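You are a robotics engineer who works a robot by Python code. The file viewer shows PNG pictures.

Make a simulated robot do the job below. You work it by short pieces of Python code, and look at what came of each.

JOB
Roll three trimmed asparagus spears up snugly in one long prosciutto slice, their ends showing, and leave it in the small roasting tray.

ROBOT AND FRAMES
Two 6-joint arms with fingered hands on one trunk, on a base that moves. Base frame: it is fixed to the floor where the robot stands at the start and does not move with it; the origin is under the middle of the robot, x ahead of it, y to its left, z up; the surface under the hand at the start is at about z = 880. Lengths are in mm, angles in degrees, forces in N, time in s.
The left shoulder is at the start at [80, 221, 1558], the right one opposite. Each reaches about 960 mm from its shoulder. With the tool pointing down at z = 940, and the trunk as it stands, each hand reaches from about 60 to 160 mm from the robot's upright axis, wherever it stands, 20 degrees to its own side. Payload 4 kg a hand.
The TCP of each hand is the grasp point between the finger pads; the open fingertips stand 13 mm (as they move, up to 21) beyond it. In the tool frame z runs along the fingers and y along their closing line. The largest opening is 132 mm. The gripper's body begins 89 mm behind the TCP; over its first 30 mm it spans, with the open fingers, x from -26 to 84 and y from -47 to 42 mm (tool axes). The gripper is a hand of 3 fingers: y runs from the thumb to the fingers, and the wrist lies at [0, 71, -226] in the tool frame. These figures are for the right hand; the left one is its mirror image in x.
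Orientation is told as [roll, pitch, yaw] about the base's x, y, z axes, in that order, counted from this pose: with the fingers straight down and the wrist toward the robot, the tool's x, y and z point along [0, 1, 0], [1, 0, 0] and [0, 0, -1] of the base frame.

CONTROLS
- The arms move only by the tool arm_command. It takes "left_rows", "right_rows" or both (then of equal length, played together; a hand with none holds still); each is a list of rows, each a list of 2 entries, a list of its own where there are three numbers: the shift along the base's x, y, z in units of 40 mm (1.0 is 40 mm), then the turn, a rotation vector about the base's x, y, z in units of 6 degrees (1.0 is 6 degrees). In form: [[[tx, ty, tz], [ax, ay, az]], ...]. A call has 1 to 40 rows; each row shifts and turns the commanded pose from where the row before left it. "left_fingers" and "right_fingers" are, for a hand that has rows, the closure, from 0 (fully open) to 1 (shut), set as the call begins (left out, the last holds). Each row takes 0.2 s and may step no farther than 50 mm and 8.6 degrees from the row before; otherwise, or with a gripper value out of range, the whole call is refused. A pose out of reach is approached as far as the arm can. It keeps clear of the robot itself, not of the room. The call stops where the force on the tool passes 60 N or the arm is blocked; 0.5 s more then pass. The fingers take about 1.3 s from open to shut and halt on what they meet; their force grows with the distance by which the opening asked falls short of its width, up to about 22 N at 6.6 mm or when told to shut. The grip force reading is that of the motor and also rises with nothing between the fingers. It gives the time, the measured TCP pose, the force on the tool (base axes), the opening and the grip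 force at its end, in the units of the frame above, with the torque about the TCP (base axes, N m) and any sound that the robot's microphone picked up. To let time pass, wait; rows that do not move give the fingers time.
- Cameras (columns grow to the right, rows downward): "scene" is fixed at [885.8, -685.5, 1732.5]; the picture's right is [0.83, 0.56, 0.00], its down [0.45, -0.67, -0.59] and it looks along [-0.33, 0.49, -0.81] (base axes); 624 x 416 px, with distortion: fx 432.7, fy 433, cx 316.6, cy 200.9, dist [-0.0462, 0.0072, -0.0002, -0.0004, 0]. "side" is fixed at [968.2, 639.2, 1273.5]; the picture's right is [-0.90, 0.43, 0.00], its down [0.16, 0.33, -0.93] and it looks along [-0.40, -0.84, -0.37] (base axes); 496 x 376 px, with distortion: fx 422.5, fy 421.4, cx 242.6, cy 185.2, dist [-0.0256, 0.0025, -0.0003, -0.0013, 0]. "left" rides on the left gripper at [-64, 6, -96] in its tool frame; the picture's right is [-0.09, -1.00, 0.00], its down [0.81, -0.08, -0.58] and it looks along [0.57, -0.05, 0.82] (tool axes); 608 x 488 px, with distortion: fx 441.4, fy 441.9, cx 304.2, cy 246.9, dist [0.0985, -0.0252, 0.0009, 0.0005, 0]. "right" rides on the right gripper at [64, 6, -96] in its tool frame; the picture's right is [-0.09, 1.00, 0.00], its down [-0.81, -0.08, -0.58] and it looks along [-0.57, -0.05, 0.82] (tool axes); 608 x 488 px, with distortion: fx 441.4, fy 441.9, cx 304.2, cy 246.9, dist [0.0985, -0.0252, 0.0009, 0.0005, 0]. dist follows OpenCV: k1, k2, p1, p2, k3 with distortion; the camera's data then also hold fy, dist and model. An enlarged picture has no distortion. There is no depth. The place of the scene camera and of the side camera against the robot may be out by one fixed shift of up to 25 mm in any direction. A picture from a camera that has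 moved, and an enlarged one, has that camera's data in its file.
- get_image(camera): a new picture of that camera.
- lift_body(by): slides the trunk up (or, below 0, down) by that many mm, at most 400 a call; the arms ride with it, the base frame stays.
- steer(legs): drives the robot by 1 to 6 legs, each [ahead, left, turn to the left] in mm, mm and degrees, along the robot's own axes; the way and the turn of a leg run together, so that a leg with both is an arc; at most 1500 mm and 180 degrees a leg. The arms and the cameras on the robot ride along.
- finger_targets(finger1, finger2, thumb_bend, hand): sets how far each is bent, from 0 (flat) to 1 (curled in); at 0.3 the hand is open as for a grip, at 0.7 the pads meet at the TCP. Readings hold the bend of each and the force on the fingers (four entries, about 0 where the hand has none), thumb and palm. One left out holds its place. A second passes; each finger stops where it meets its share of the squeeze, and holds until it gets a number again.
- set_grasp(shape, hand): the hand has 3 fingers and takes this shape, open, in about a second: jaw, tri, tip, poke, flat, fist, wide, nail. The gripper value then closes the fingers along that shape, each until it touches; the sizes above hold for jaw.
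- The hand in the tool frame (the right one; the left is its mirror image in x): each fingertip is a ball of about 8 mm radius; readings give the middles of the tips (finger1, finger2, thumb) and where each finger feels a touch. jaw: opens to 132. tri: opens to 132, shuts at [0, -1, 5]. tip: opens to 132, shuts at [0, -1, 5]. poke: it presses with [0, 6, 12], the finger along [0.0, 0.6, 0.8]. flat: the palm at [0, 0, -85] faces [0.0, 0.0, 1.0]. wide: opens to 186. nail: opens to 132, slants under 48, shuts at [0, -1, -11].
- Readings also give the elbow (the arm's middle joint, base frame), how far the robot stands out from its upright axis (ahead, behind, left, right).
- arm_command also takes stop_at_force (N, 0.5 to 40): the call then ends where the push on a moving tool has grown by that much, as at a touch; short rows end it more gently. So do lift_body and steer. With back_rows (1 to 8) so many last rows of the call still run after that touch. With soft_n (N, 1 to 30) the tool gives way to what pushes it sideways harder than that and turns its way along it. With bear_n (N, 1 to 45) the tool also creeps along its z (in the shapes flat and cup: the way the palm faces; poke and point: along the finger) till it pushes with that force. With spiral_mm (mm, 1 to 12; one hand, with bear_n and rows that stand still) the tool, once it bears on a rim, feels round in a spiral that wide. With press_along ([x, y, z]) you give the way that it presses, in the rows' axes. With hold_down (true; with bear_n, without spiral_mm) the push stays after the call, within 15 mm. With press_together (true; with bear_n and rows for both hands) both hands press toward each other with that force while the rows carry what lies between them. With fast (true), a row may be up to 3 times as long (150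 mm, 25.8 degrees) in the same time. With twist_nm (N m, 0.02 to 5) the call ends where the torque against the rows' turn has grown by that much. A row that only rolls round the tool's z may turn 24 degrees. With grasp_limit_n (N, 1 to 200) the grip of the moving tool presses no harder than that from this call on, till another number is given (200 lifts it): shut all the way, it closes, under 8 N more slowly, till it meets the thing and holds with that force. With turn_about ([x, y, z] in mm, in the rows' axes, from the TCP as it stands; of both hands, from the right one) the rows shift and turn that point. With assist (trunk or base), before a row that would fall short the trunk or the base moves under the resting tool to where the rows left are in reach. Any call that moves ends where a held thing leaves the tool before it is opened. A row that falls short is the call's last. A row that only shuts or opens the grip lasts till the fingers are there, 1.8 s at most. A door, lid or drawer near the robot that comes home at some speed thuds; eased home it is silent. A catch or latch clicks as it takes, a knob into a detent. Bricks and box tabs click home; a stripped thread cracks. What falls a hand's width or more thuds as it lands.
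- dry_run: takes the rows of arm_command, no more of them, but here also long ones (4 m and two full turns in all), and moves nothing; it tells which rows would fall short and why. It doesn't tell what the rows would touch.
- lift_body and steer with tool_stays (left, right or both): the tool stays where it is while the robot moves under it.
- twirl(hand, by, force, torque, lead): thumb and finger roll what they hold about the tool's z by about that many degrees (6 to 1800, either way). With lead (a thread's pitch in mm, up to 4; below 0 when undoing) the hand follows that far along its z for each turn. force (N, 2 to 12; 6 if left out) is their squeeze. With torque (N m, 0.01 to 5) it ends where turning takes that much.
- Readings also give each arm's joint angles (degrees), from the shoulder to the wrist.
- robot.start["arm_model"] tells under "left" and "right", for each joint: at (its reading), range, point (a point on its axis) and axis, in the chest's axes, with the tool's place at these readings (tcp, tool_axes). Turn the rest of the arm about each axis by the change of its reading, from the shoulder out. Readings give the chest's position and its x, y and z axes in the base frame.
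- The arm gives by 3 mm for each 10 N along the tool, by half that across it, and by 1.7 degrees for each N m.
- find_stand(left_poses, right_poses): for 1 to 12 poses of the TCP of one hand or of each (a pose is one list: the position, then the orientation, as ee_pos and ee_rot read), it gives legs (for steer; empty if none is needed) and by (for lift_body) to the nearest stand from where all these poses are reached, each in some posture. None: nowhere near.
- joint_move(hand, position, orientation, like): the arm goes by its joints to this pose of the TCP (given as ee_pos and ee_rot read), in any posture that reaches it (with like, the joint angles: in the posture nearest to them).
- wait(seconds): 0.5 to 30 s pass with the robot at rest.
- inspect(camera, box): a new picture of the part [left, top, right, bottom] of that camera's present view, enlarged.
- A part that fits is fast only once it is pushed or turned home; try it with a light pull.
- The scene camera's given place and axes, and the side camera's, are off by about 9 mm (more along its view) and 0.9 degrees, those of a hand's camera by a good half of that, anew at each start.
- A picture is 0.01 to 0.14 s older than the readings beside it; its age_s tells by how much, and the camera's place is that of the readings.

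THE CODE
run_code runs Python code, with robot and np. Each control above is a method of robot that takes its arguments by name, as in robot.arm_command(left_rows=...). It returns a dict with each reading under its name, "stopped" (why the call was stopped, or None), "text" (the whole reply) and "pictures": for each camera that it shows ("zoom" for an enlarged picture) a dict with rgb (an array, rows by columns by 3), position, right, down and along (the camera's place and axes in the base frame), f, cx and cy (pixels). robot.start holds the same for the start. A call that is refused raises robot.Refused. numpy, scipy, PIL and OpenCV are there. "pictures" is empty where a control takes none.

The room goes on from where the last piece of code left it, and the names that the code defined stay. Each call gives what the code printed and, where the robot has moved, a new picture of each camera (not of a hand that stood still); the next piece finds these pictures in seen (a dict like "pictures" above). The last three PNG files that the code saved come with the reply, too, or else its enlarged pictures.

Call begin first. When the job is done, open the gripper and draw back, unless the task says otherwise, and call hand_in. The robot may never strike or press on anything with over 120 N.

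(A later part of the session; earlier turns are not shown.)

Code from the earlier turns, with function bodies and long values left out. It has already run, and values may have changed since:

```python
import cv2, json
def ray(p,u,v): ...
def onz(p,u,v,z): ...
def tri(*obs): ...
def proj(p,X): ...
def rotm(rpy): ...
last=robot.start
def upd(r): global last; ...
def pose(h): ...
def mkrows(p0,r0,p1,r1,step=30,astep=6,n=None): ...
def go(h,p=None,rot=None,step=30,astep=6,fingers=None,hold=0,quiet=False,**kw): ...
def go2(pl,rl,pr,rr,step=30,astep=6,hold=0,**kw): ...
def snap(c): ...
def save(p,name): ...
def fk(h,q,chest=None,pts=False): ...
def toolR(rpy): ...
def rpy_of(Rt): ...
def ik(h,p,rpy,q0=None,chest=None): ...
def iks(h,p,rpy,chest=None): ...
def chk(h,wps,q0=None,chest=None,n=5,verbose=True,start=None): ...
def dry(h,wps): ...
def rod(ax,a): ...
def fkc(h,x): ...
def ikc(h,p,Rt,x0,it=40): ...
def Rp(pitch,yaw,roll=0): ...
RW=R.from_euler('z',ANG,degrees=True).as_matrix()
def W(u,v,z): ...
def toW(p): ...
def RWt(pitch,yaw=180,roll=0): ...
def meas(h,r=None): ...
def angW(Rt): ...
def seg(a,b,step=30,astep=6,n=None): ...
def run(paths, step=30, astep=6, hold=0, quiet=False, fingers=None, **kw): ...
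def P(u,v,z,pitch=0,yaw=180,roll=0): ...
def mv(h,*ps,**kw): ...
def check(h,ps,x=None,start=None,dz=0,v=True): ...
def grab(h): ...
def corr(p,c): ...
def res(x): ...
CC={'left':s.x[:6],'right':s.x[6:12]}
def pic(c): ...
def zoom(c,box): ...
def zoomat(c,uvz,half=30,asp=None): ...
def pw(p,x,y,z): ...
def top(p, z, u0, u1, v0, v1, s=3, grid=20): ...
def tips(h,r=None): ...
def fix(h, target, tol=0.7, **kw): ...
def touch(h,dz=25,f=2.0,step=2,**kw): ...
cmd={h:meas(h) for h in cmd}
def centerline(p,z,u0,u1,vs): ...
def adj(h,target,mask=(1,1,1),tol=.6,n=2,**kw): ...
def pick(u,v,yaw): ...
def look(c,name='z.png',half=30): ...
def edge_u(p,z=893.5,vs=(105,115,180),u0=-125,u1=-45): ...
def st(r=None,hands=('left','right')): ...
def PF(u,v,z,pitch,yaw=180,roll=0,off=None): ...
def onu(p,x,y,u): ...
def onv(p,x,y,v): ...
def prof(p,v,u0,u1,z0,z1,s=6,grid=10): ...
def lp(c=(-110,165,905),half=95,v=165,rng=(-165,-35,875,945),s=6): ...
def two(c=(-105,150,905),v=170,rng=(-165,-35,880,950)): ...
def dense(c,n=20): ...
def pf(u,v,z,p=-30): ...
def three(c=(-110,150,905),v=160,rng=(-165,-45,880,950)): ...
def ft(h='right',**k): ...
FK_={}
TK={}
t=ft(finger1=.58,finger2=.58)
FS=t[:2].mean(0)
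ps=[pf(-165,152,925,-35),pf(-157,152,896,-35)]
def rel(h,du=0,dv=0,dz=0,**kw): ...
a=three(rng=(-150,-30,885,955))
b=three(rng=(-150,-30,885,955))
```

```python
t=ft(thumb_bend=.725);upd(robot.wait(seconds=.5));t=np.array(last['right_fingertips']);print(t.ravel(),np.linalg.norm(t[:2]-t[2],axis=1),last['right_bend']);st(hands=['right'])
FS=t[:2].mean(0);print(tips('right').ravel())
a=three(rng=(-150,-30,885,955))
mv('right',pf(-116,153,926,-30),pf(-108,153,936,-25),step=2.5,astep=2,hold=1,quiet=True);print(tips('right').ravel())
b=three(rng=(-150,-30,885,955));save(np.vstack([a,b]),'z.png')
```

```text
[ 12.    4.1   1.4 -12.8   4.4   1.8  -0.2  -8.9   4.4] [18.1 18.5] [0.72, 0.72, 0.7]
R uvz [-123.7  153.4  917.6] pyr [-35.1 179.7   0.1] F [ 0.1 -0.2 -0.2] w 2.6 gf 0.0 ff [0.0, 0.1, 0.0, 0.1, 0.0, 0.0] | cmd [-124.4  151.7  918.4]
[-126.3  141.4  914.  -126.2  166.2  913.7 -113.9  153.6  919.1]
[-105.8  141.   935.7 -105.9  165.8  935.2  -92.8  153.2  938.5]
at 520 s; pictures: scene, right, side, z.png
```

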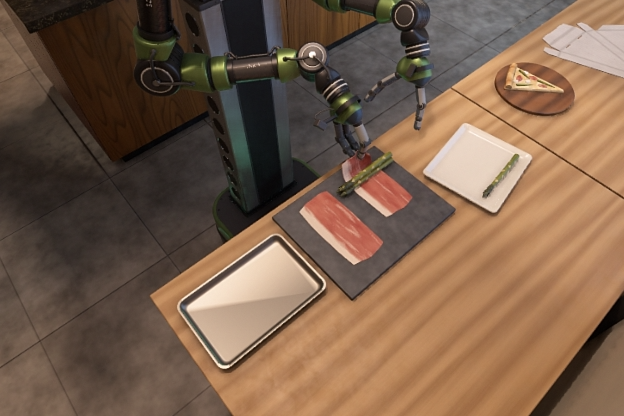

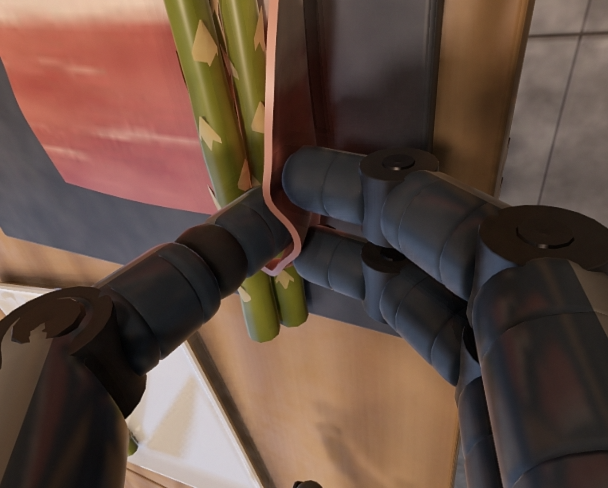

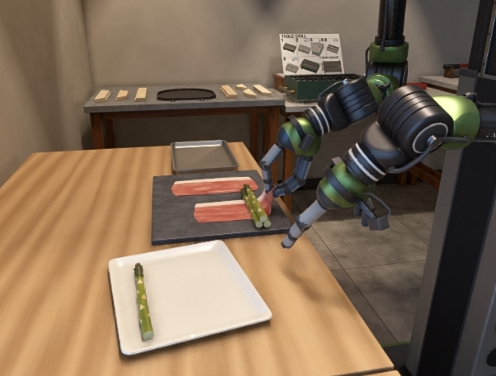

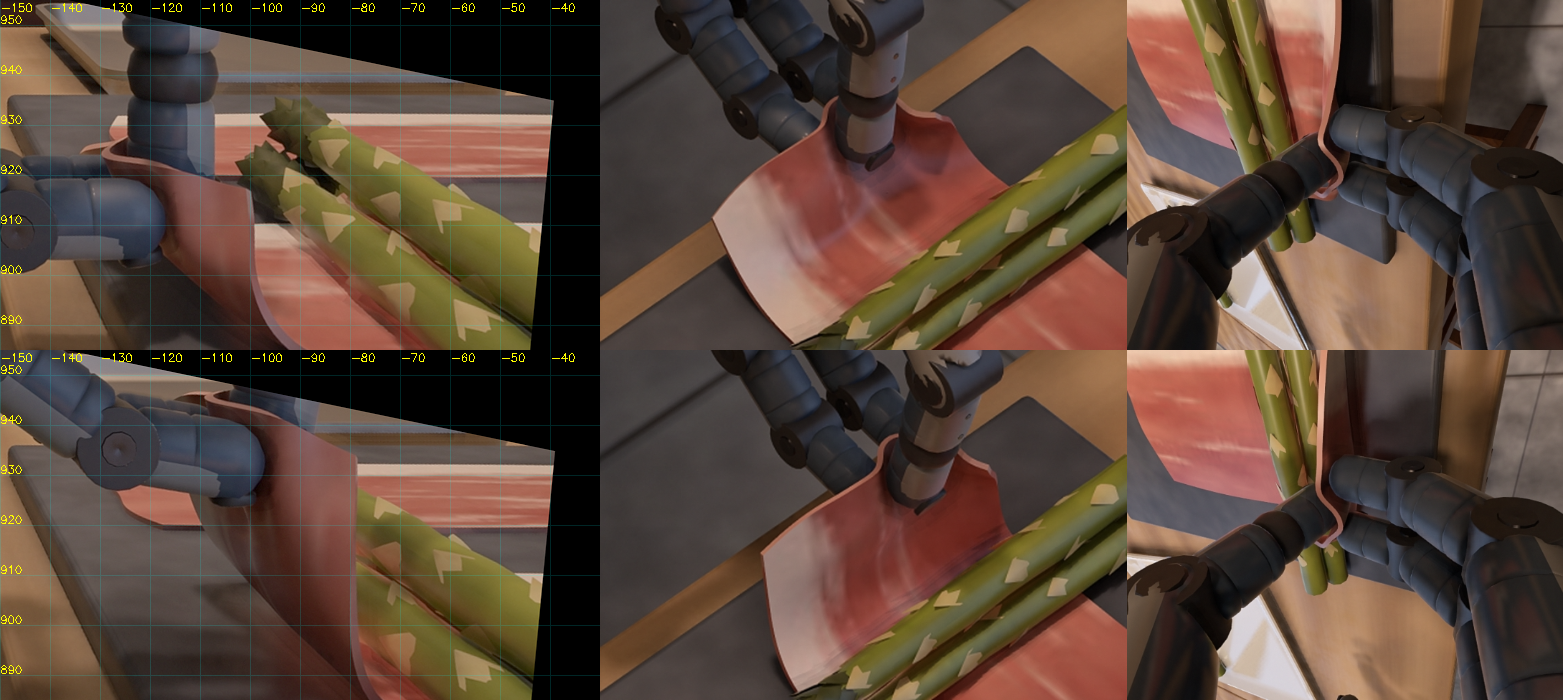

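```python
def taut(f,p,Bc=(-71.5,900.7),Tc=(-64.6,912.4),r=7.7,rb=9.,pd=78):
    # slice length from under B to the pinch; wraps clockwise (seen with +u right) round B, T and the other way round the fingertip
    B=np.array(Bc);T=np.array(Tc);f=np.array(f,float)
    def cross(C):
        d=f-C;D=np.linalg.norm(d);L=np.sqrt(max(D*D-(r+rb)**2,0))
        return np.degrees(np.arctan2(d[1],d[0]))-np.degrees(np.arcsin(min(1,(r+rb)/D))),L
    aBT=np.degrees(np.arctan2(*(T-B)[::-1]))
    a,L=cross(B)
    if a<aBT:
        a,L=cross(T);L+=np.linalg.norm(T-B)
    L+=r*np.radians(180-a)
    end=pd-p  # heading at the pinch
    return L+rb*np.radians(end-a) if end>a else L+rb*np.sin(np.radians(end-a)),end-a
for f,p in [((-106,935.5),-25),((-97,943),-10),((-87,946),5),((-77,945),18),((-68,941),25),((-61,935),25),((-57.5,929.5),20),((-56.2,926.9),15)]:
    print(f,p,np.round(taut(f,p),1))
ps=[pf(-97,153,942,-10),pf(-87,153,945,5),pf(-77,153,944,18)]
print(check('right',ps+[pf(-57,153,928,25),pf(-20,153,905,25)],v=False)[1])
mv('right',*ps,step=3,astep=3,hold=1);print(tips('right').ravel())
def three(c=(-70,150,915),v=160,rng=(-120,0,885,960)):
    a=lp(c=c,v=v,rng=rng,s=5);b=zoomat('scene',c,32)['rgb'];d=snap('right')['rgb']
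    f=lambda b:cv2.resize(b,(int(b.shape[1]*a.shape[0]/b.shape[0]),a.shape[0]));return np.hstack([a,f(b),f(d)])
save(three(),'z.png')
```

```text
(-106, 935.5) -25 [ 53.  -11.8]
(-97, 943) -10 [ 55.  -13.3]
(-87, 946) 5 [ 54.8 -15.5]
(-77, 945) 18 [ 53.1 -15.1]
(-68, 941) 25 [51.7 -7.7]
(-61, 935) 25 [51.8 18.9]
(-57.5, 929.5) 20 [54. 55.]
(-56.2, 926.9) 15 [56.4 88.3]
0.17470200373145942
R uvz [-71.9 153.4 944.7] pyr [ 18.1 179.9   0.3] F [-0.3 -0.7 -1.2] w 2.6 gf 0.0 ff [0.0, 0.1, 0.0, 0.1, 0.1, 0.0] | cmd [-72.5 152.6 944.2]
[-77.7 142.2 943.6 -76.6 166.2 944.4 -64.8 153.7 937.8]
at 524 s; pictures: scene, right, side, z.png
```

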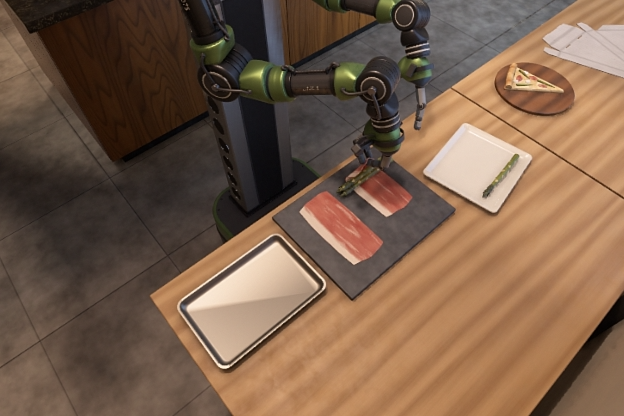

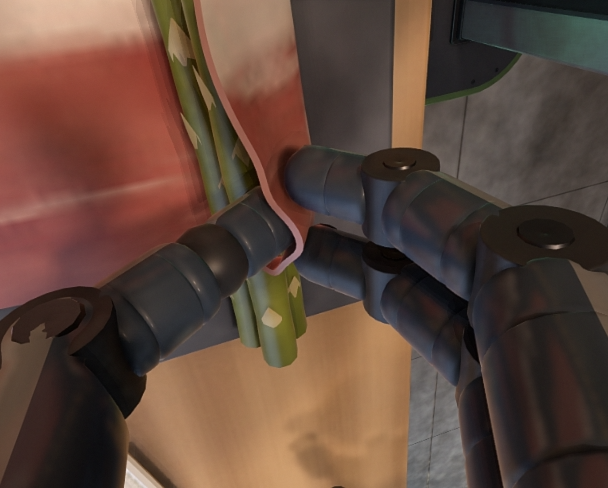

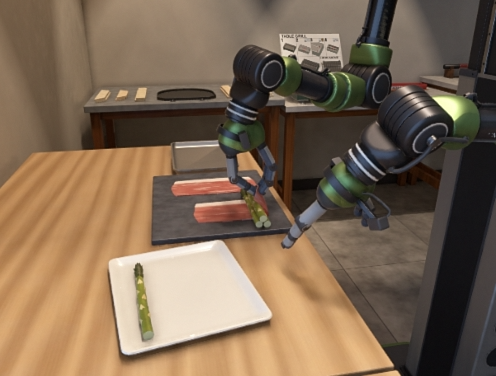

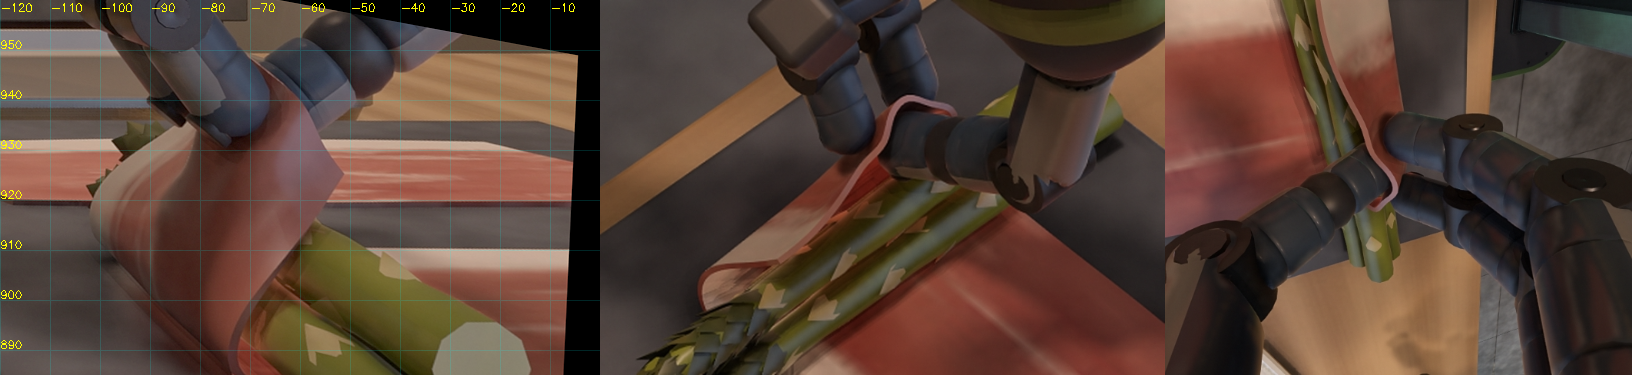

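```python
def sp(c=(-60,175,912),half=24,v=188,rng=(-105,-5,885,950),s=6):
    return prof(zoomat('side',c,half),v,*rng,s=s)
def views(c=(-60,150,912),rng=(-105,-5,885,950)):
    a=sp((c[0],175,c[2]),rng=rng);b=zoomat('scene',c,30)['rgb'];d=snap('right')['rgb']
    f=lambda b:cv2.resize(b,(int(b.shape[1]*a.shape[0]/b.shape[0]),a.shape[0]));return np.hstack([a,f(b),f(d)])
mv('right',pf(-68,153,941.5,25),pf(-61,153,936,25),step=2.5,astep=3,hold=1,quiet=True);print(tips('right').ravel())
a=views()
mv('right',pf(-57,153,931,20),step=2,astep=3,hold=1);print(tips('right').ravel())
b=views();save(np.vstack([a,b]),'z.png')
```

```text
[-61.7 141.9 935.1 -60.5 165.9 935.8 -49.6 153.3 927.8]
R uvz [-51.2 153.9 928.9] pyr [ 19.9 179.8  -0. ] F [0.1 1.6 3.2] w 3.0 gf 0.1 ff [0.0, 0.0, 0.0, 0.0, 0.1, 0.1] | cmd [-52.5 152.6 931. ]
[-57.1 142.7 928.1 -55.9 166.7 928.7 -44.3 154.1 921.7]
at 528 s; pictures: scene, right, side, z.png
```

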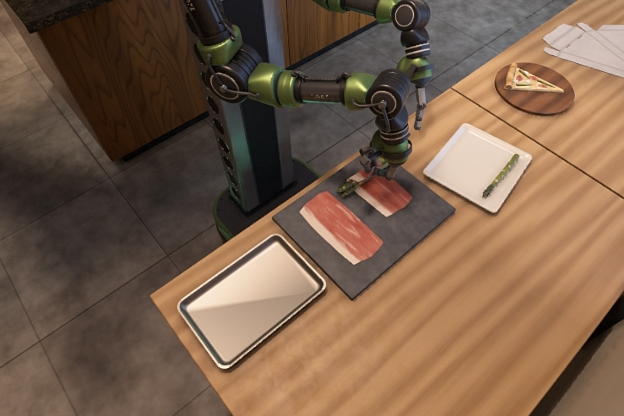

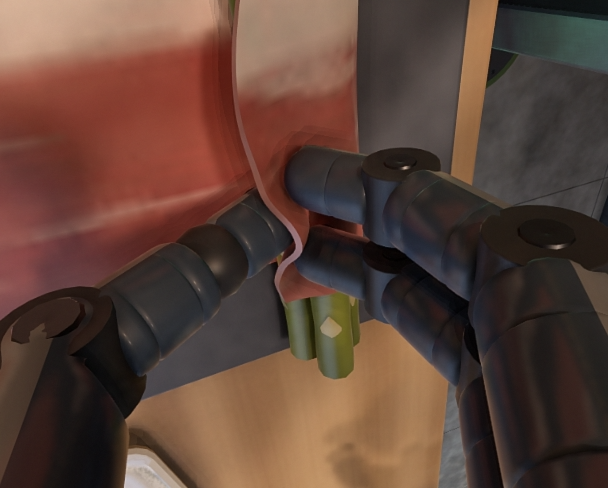

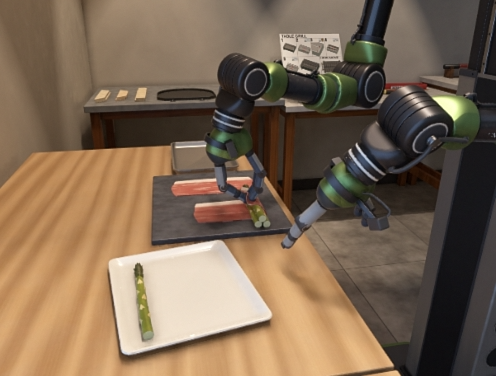

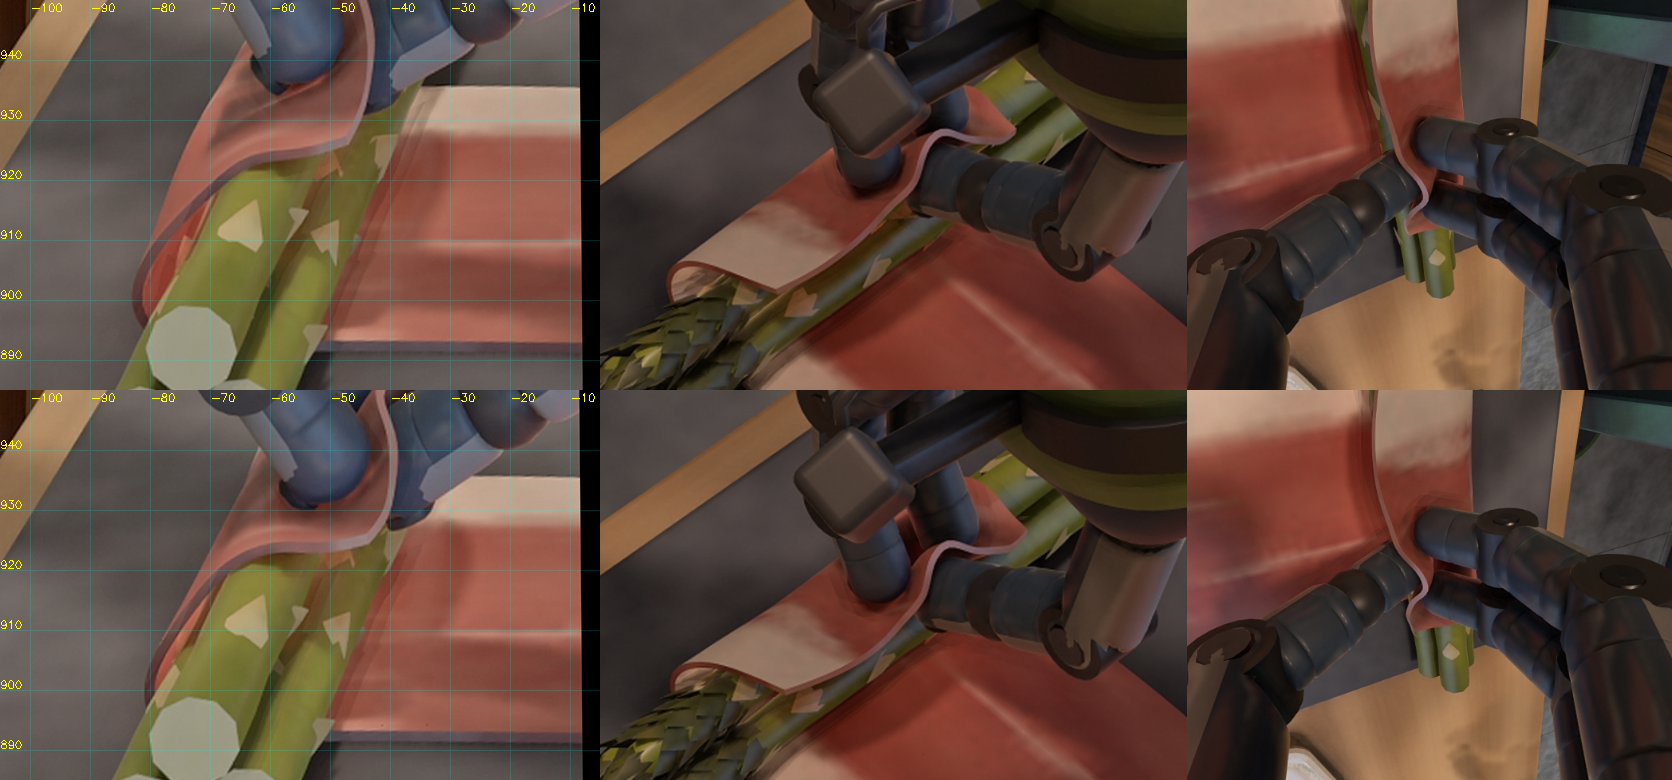

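```python
ft(thumb_bend=.52);upd(robot.wait(seconds=.5));st(hands=['right']);print(tips('right').ravel())
a=views();save(a,'z.png')
save(np.hstack([lp(c=(-65,170,910),half=70,v=188,rng=(-105,-5,885,950)),cv2.resize(zoomat('side',(-65,232,906),16)['rgb'],(515,390))]),'y.png')
```

```text
R uvz [-51.  153.6 928.5] pyr [ 20.  179.9  -0.1] F [-0.7  0.1  1.3] w 28.8 gf 0.1 ff [0.0, 0.0, 0.0, 0.0, 0.0, 0.0] | cmd [-52.5 152.6 931. ]
[-55.  142.  927.8 -54.9 165.6 927.3 -15.5 153.3 911. ]
at 530 s; pictures: scene, right, side, z.png, y.png
```

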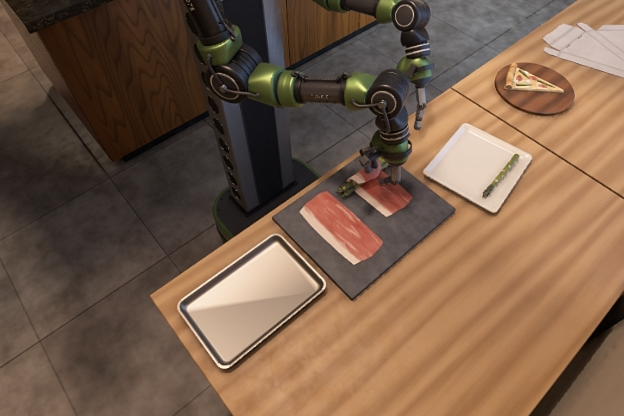

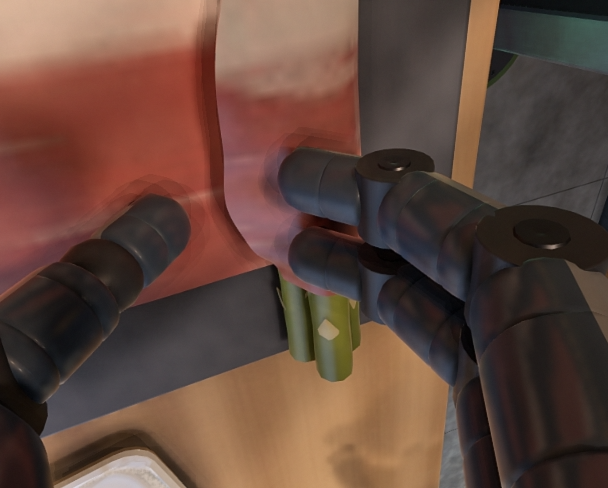

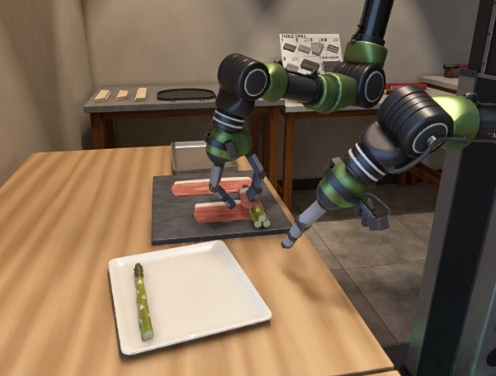

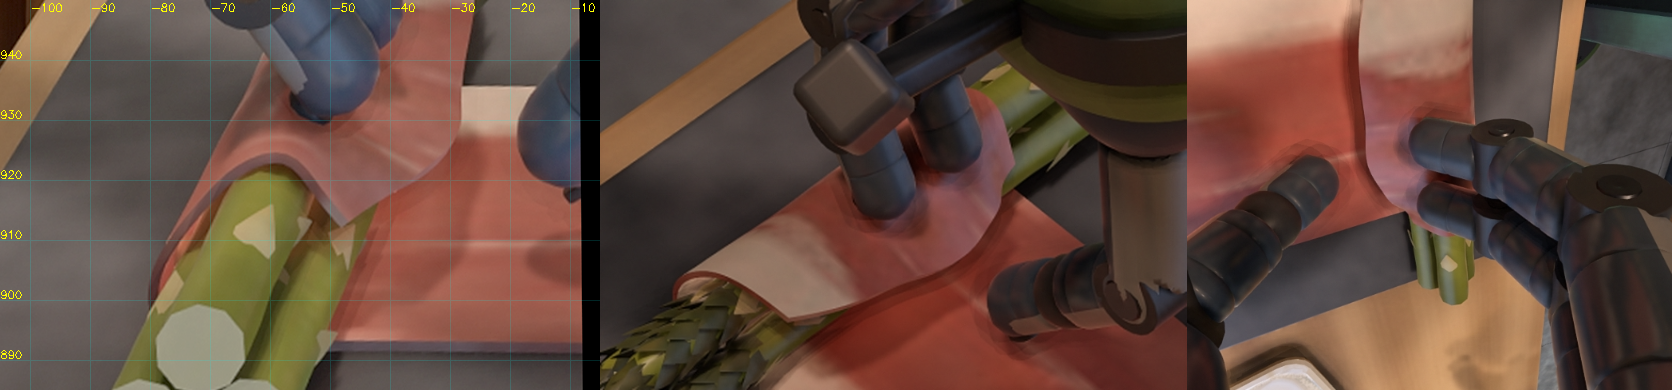

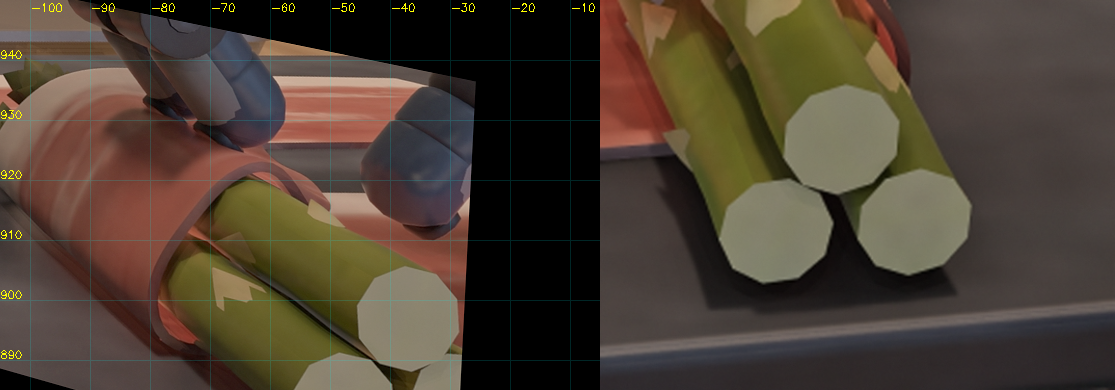

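```python
FS=np.array(last['right_fingertips'])[:2].mean(0)
rel('right',dz=4,step=1,hold=2);print(tips('right').ravel())
a=views()
b=np.hstack([lp(c=(-65,170,910),half=70,v=188,rng=(-105,-5,885,950)),cv2.resize(zoomat('side',(-65,232,906),16)['rgb'],(515,390))])
save(a,'z.png');save(b,'y.png')
```

```text
R uvz [-50.8 152.6 934.9] pyr [ 20.  179.9  -0.1] F [ 0.1 -0.2  0.1] w 28.8 gf 0.0 ff [0.0, 0.0, 0.0, 0.0, 0.1, 0.0] | cmd [-52.5 152.6 935. ]
[-54.9 141.  934.2 -54.7 164.6 933.7 -15.4 152.3 917.4]
at 531 s; pictures: scene, right, side, z.png, y.png
```

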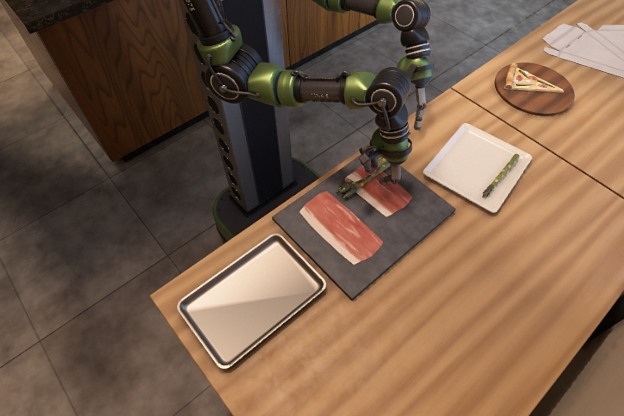

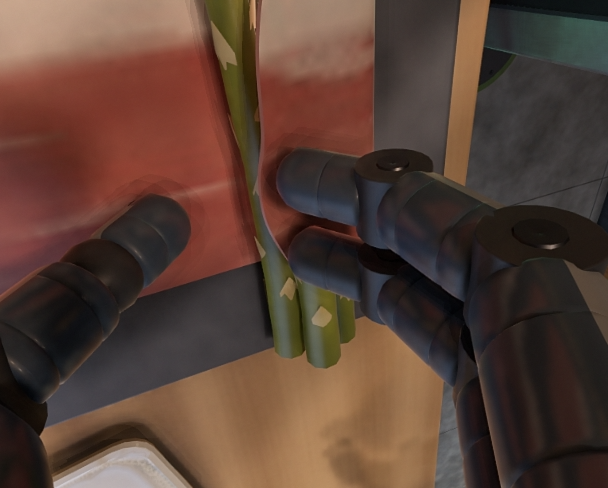

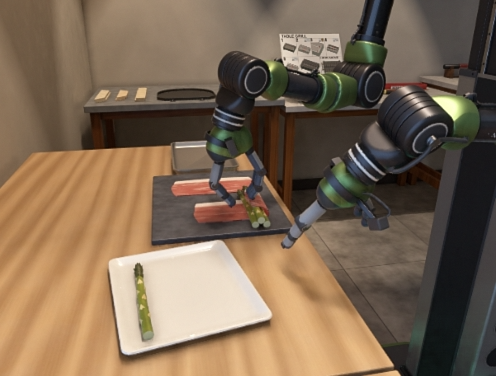

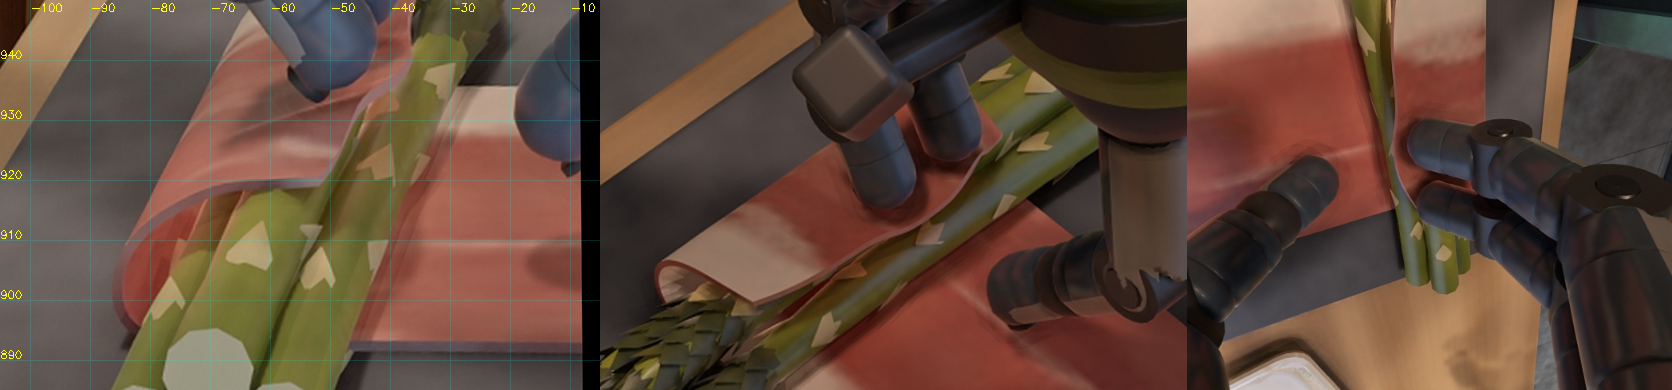

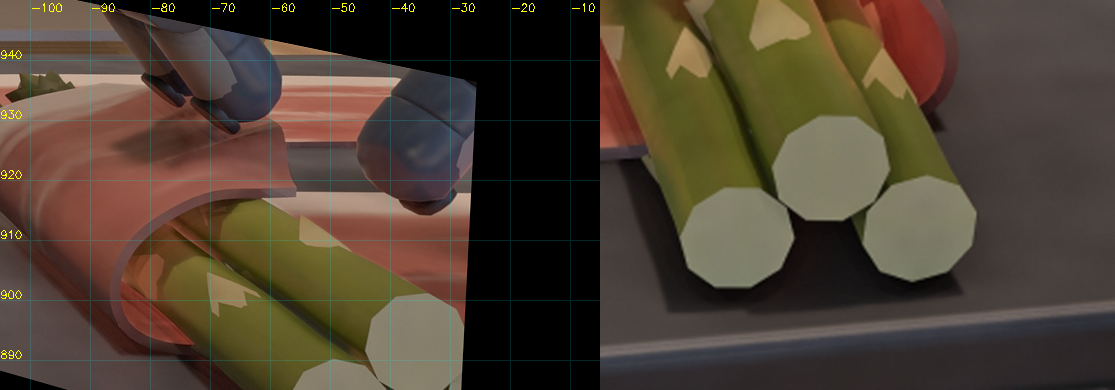

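```python
rel('right',dz=12,step=3,hold=1,quiet=True)
a=views()
mv('right',P(-66,143,960,0,180),step=8,quiet=True)
mv('right',P(-66,100,975,0,180,-10),fingers=0,hold=5,quiet=True,grasp_limit_n=10)
pr=corr(grab('right'),CC['right']);save(np.hstack([top(pr,901,-110,-10,40,250,s=4),top(pr,915,-110,-10,40,250,s=4)]),'t.png')
b=views();save(np.vstack([a,b]),'z.png')
save(np.hstack([prof(zoomat('side',(-65,232,906),16),231,-95,-35,888,925,s=10,grid=5),prof(zoomat('right',(-65,75,903),70),62,-95,-35,888,925,s=10,grid=5)]),'y.png')
```

```text
at 536 s; pictures: scene, right, side, t.png, z.png, y.png
```

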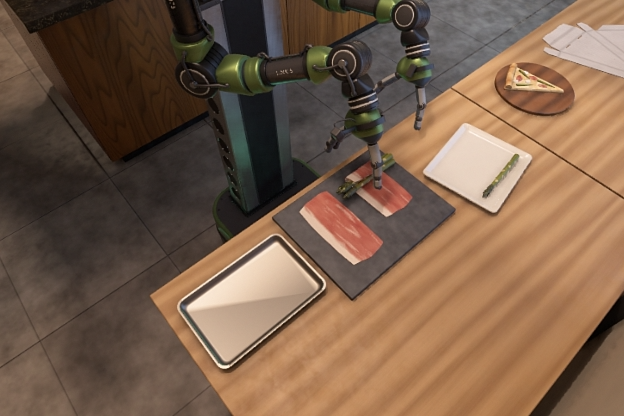

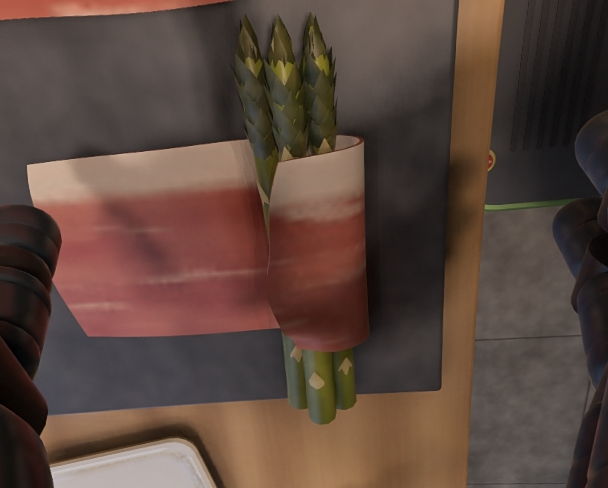

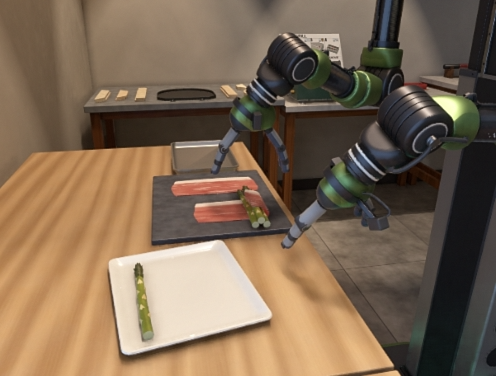

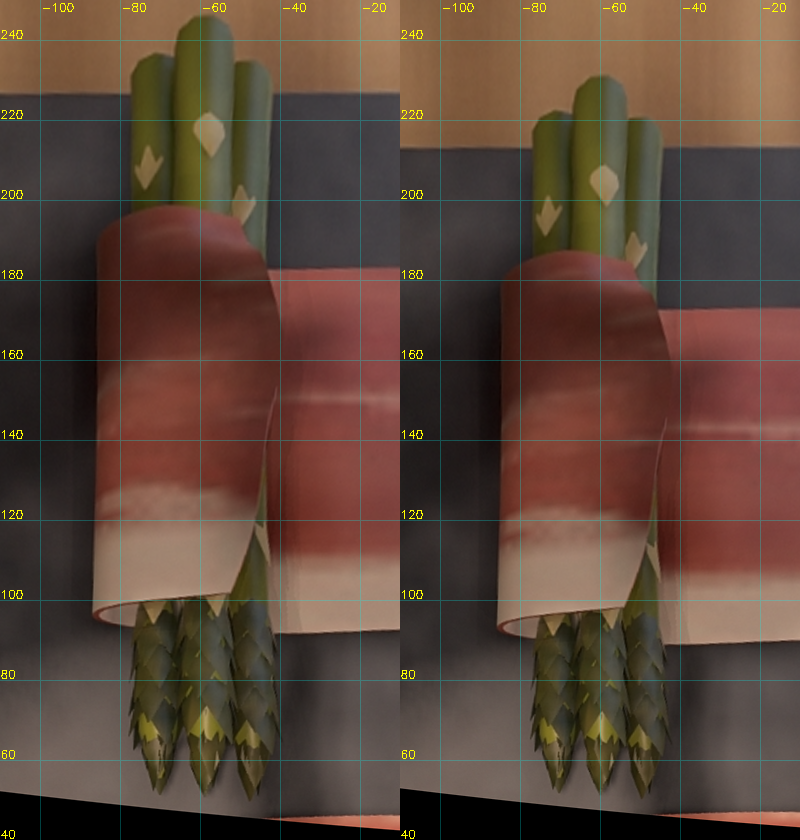

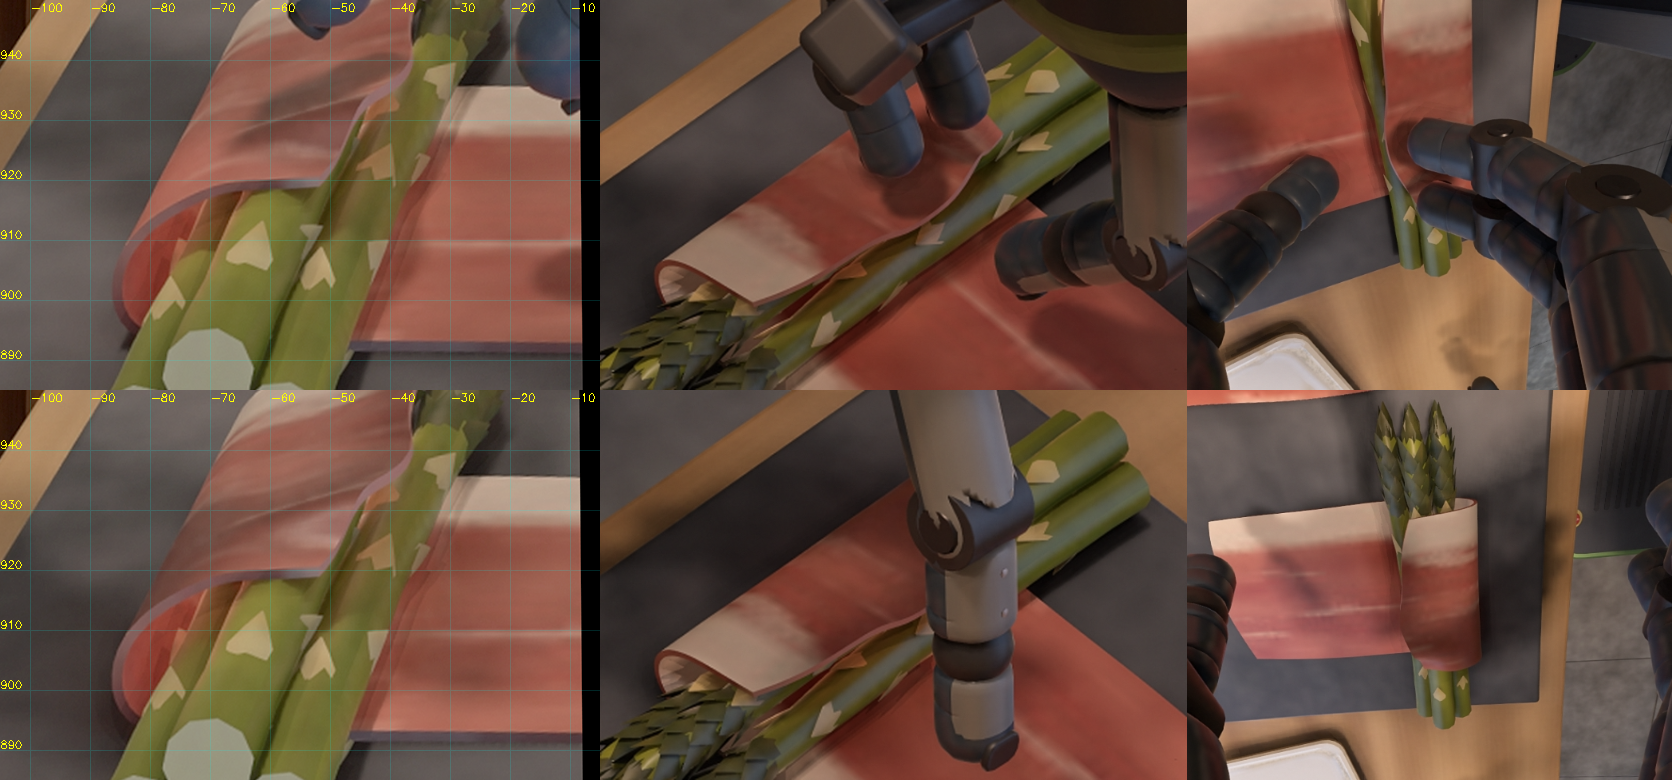

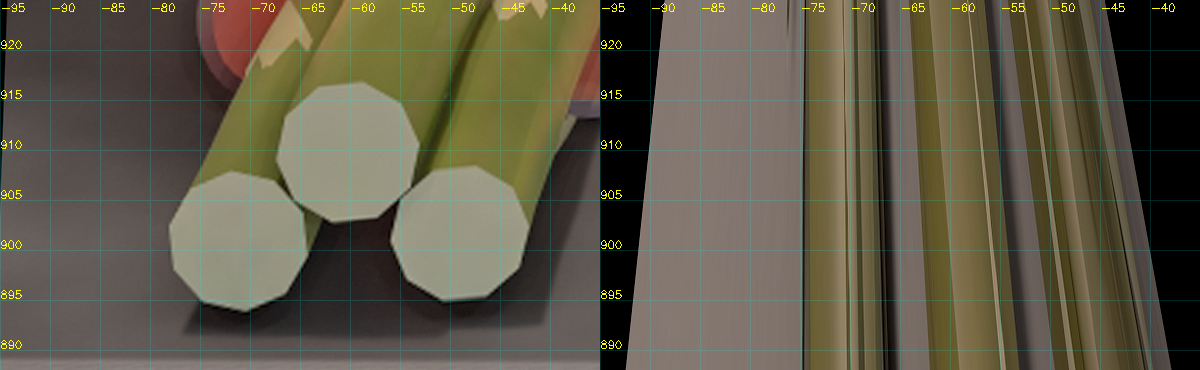

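```python
st()
print(tips('right'))
views((-60,141,905),(-110,10,885,945)) if False else None
```

```text
L uvz [-150.1  330.9  934.5] pyr [  -0.1 -165.1  -30.4] F [-0.3  0.1  0.6] w 131.3 gf 0.0 ff [0.0, 0.0, 0.1, 0.0, 0.0, 0.0] | cmd [-150.  330.  935.]
R uvz [-64.9 100.9 972.6] pyr [ -0.1 180.   -9.8] F [ 0.7  0.3 -0.5] w 132.0 gf 0.1 ff [0.0, 0.1, 0.1, 0.0, 0.0, 0.0] | cmd [-66. 100. 975.]
[[-138.8   88.2  969.5]
 [-138.6  111.8  965.3]
 [   9.8  100.7  969. ]]
at 536 s; pictures: none, as the robot has not moved
```

```python
views()
```

```text
at 536 s; pictures: 847_zoom.png, 849_zoom.png
```

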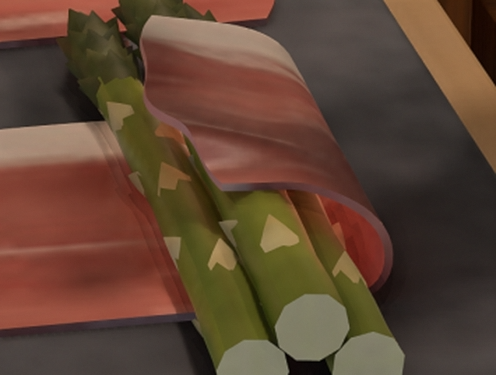

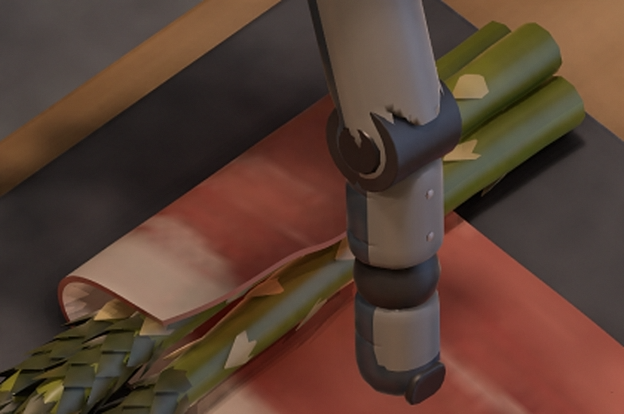

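```python
def two(fb,tb,v=143,roll=0,yaw=180):
    fb=np.array(fb,float);tb=np.array(tb,float)
    d=tb-fb;D=np.linalg.norm(d);p=np.degrees(np.arctan2(-d[1],d[0]))
    f=1-(D-17)/132
    m=(fb+tb)/2
    return PF(m[0],v,m[1],p,yaw,roll,off=(0,-.5,5)),f
def go2(fb,tb,v=143,hold=2,lim=4,h='right',**kw):
    p,f=two(fb,tb,v)
    r=mv(h,p,fingers=float(np.clip(f,0,1)),hold=hold,quiet=True,grasp_limit_n=lim,**kw)
    t=tips(h);print('f',t[:2].mean(0)[[0,2]].round(1),'t',t[2][[0,2]].round(1),'v',t[2][1].round(1),'F',np.round(r[h+'_force'] if h+'_force' in r else 0,1),r['stopped'])
    return r
print([k for k in last if k.startswith('right')])
p,f=two((-98,950),(-32,951.5))
print(toW(p[0]),f)
mv('right',P(-65,143,975),quiet=True)
mv('right',p,fingers=f,hold=8,grasp_limit_n=10)
print(tips('right'))
```

```text
['right_ee_pos', 'right_ee_rot', 'right_ft_force', 'right_mean force', 'right_torque', 'right_width', 'right_finger_force', 'right_shape', 'right_bend', 'right_finger forces', 'right_fingertips', 'right_joint angles', 'right_elbow']
[-65.6 143.  955.7] 0.6286587632273017
R uvz [-65.2 145.2 955.1] pyr [ -1.3 179.8   0.1] F [ 0.5 -0.2  0.7] w 49.5 gf 0.2 ff [0.0, 0.0, 0.0, 0.1, 0.0, 0.0] | cmd [-65.6 143.  955.7]
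[[-98.7 133.4 949. ]
 [-97.5 157.2 949.4]
 [-31.7 145.5 951.5]]
at 538 s; pictures: scene, right, side
```

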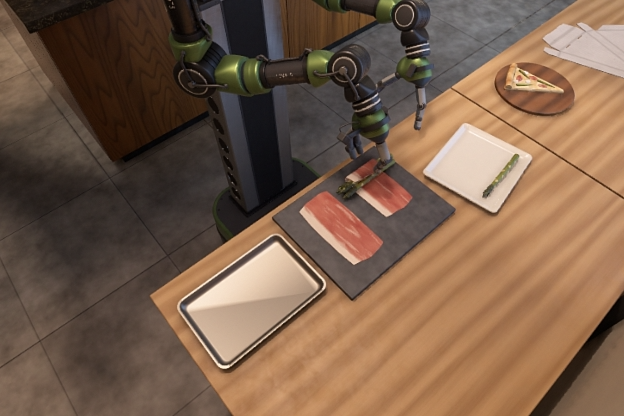

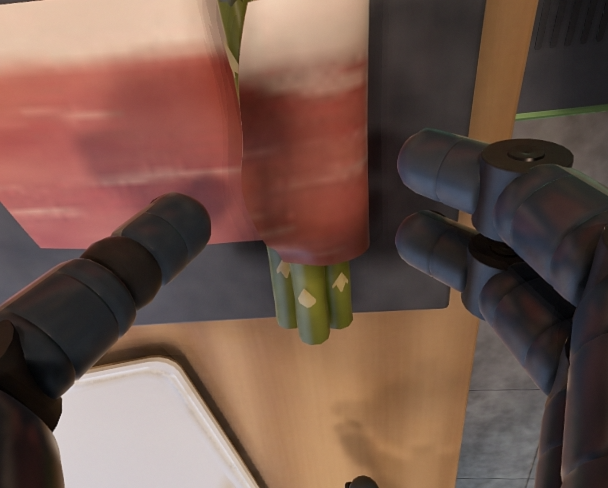

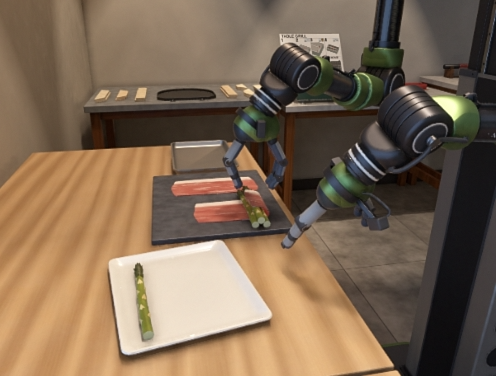

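```python
tgt=P(-62,335,950,0,-170,-42)
q,e=check('left',[P(-150,335,955,0,-168,-36),tgt])
print(e)
```

```text
left [-150.  335.  955.] [   0. -168.  -36.] q [  17.6  -25.2  123.8   33.9  -67.3 -172. ] err 19.6
left [-62. 335. 950.] [   0. -170.  -42.] q [  16.4  -11.2  109.6   39.7  -67.4 -172. ] err 18.6
19.584808053433616
at 538 s; pictures: none, as the robot has not moved
```

```python
print(last['left_joint angles'])
for yaw in (-165,-160,-155):
  for roll in (-30,-38):
    q,e=check('left',[P(-150,335,950,0,yaw,roll),P(-62,330,945,0,yaw,roll)])
```

```text
[10.9, -27.1, 0.0, 124.0, 23.9, -61.7, -170.1]
left [-150.  335.  950.] [   0. -165.  -30.] q [  11.4  -26.   125.7   23.2  -64.7 -169.2] err 0.1
left [-62. 330. 945.] [   0. -165.  -30.] q [   7.1  -12.4  114.6   20.1  -65.6 -163.8] err 0.2
left [-150.  335.  950.] [   0. -165.  -38.] q [  18.4  -25.   122.4   34.1  -67.4 -172. ] err 10.8
left [-62. 330. 945.] [   0. -165.  -38.] q [  12.3  -11.8  111.6   30.5  -66.1 -167.9] err 6.3
left [-150.  335.  950.] [   0. -160.  -30.] q [  10.   -25.9  126.    18.8  -65.5 -162.3] err 0.1
left [-62. 330. 945.] [   0. -160.  -30.] q [   6.1  -12.1  114.9   16.1  -66.9 -157.5] err 0.2
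left [-150.  335.  950.] [   0. -160.  -38.] q [  17.1  -24.9  123.    30.   -67.7 -168.2] err 0.1
left [-62. 330. 945.] [   0. -160.  -38.] q [  11.3  -11.7  112.    26.5  -67.  -161.5] err 0.2
left [-150.  335.  950.] [   0. -155.  -30.] q [   8.6  -25.6  126.3   14.6  -66.8 -155.5] err 0.1
left [-62. 330. 945.] [   0. -155.  -30.] q [   5.1  -11.8  115.    12.3  -68.5 -151.3] err 0.2
left [-150.  335.  950.] [   0. -155.  -38.] q [  15.8  -24.7  123.4   25.8  -68.5 -161.5] err 0.1
left [-62. 330. 945.] [   0. -155.  -38.] q [  10.4  -11.4  112.4   22.6  -68.4 -155.3] err 0.2
at 538 s; pictures: none, as the robot has not moved
```

```python
mv('left',P(-150,335,950,0,-160,-36),P(-50,325,945,0,-160,-37))
def go2(fb,tb,v=143,hold=2,lim=4,h='right',**kw):
    p,f=two(fb,tb,v)
    r=mv(h,p,fingers=float(np.clip(f,0,1)),hold=hold,quiet=True,grasp_limit_n=lim,**kw)
    t=tips(h);print('f',t[:2].mean(0)[[0,2]].round(1),'t',t[2][[0,2]].round(1),'v',t[2][1].round(1),'F',np.round(np.array(r[h+'_ft_force'])@RW,1),'ff',np.round(r[h+'_finger forces'],1),r['stopped'])
    return r
go2((-98,925),(-31,927),v=142,lim=10)
go2((-98,904.5),(-32,906.5),v=142,lim=10,step=6)
def V(v=188,c=(-60,180,912),half=75,rng=(-110,-10,885,945)):
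    a=prof(zoomat('left',c,half),v,*rng,s=7);b=sp((c[0],175,c[2]),rng=rng,s=7)
    d=snap('right')['rgb'];e=zoomat('scene',(c[0],141,c[2]),32)['rgb']
    f=lambda b:cv2.resize(b,(int(b.shape[1]*a.shape[0]/b.shape[0]),a.shape[0]))
    r1=np.hstack([a,b]);r2=np.hstack([f(d),f(e)])
    r2=np.pad(r2,((0,0),(0,max(0,r1.shape[1]-r2.shape[1])),(0,0)))[:,:r1.shape[1]]
    return np.vstack([r1,r2])
save(V(),'v.png')
```

```text
L uvz [-149.3  335.3  948.4] pyr [  -0.1 -161.1  -35. ] F [-0.1 -0.2  0.8] w 131.3 gf 0.1 ff [0.0, 0.0, 0.0, 0.1, 0.0, 0.1] | cmd [-149.3  335.3  948.4]
  > left hand out of reach, approached as far as the arm can: row 2 (row 2: the arm would meet the robot's body; short by 3.0 mm and 1.0 degrees)
f [-98.  923.4] t [-30.6 926.2] v 142.4 F [-0.8  0.3  0.1] ff [0.  0.1 0.  0.  0.  0. ] None
f [-96.3 902.6] t [-31.5 904.9] v 141.6 F [-0.2  0.1  0.1] ff [0.  0.  0.1 0.1 0.  0. ] None
at 541 s; pictures: scene, right, left, side, v.png
```

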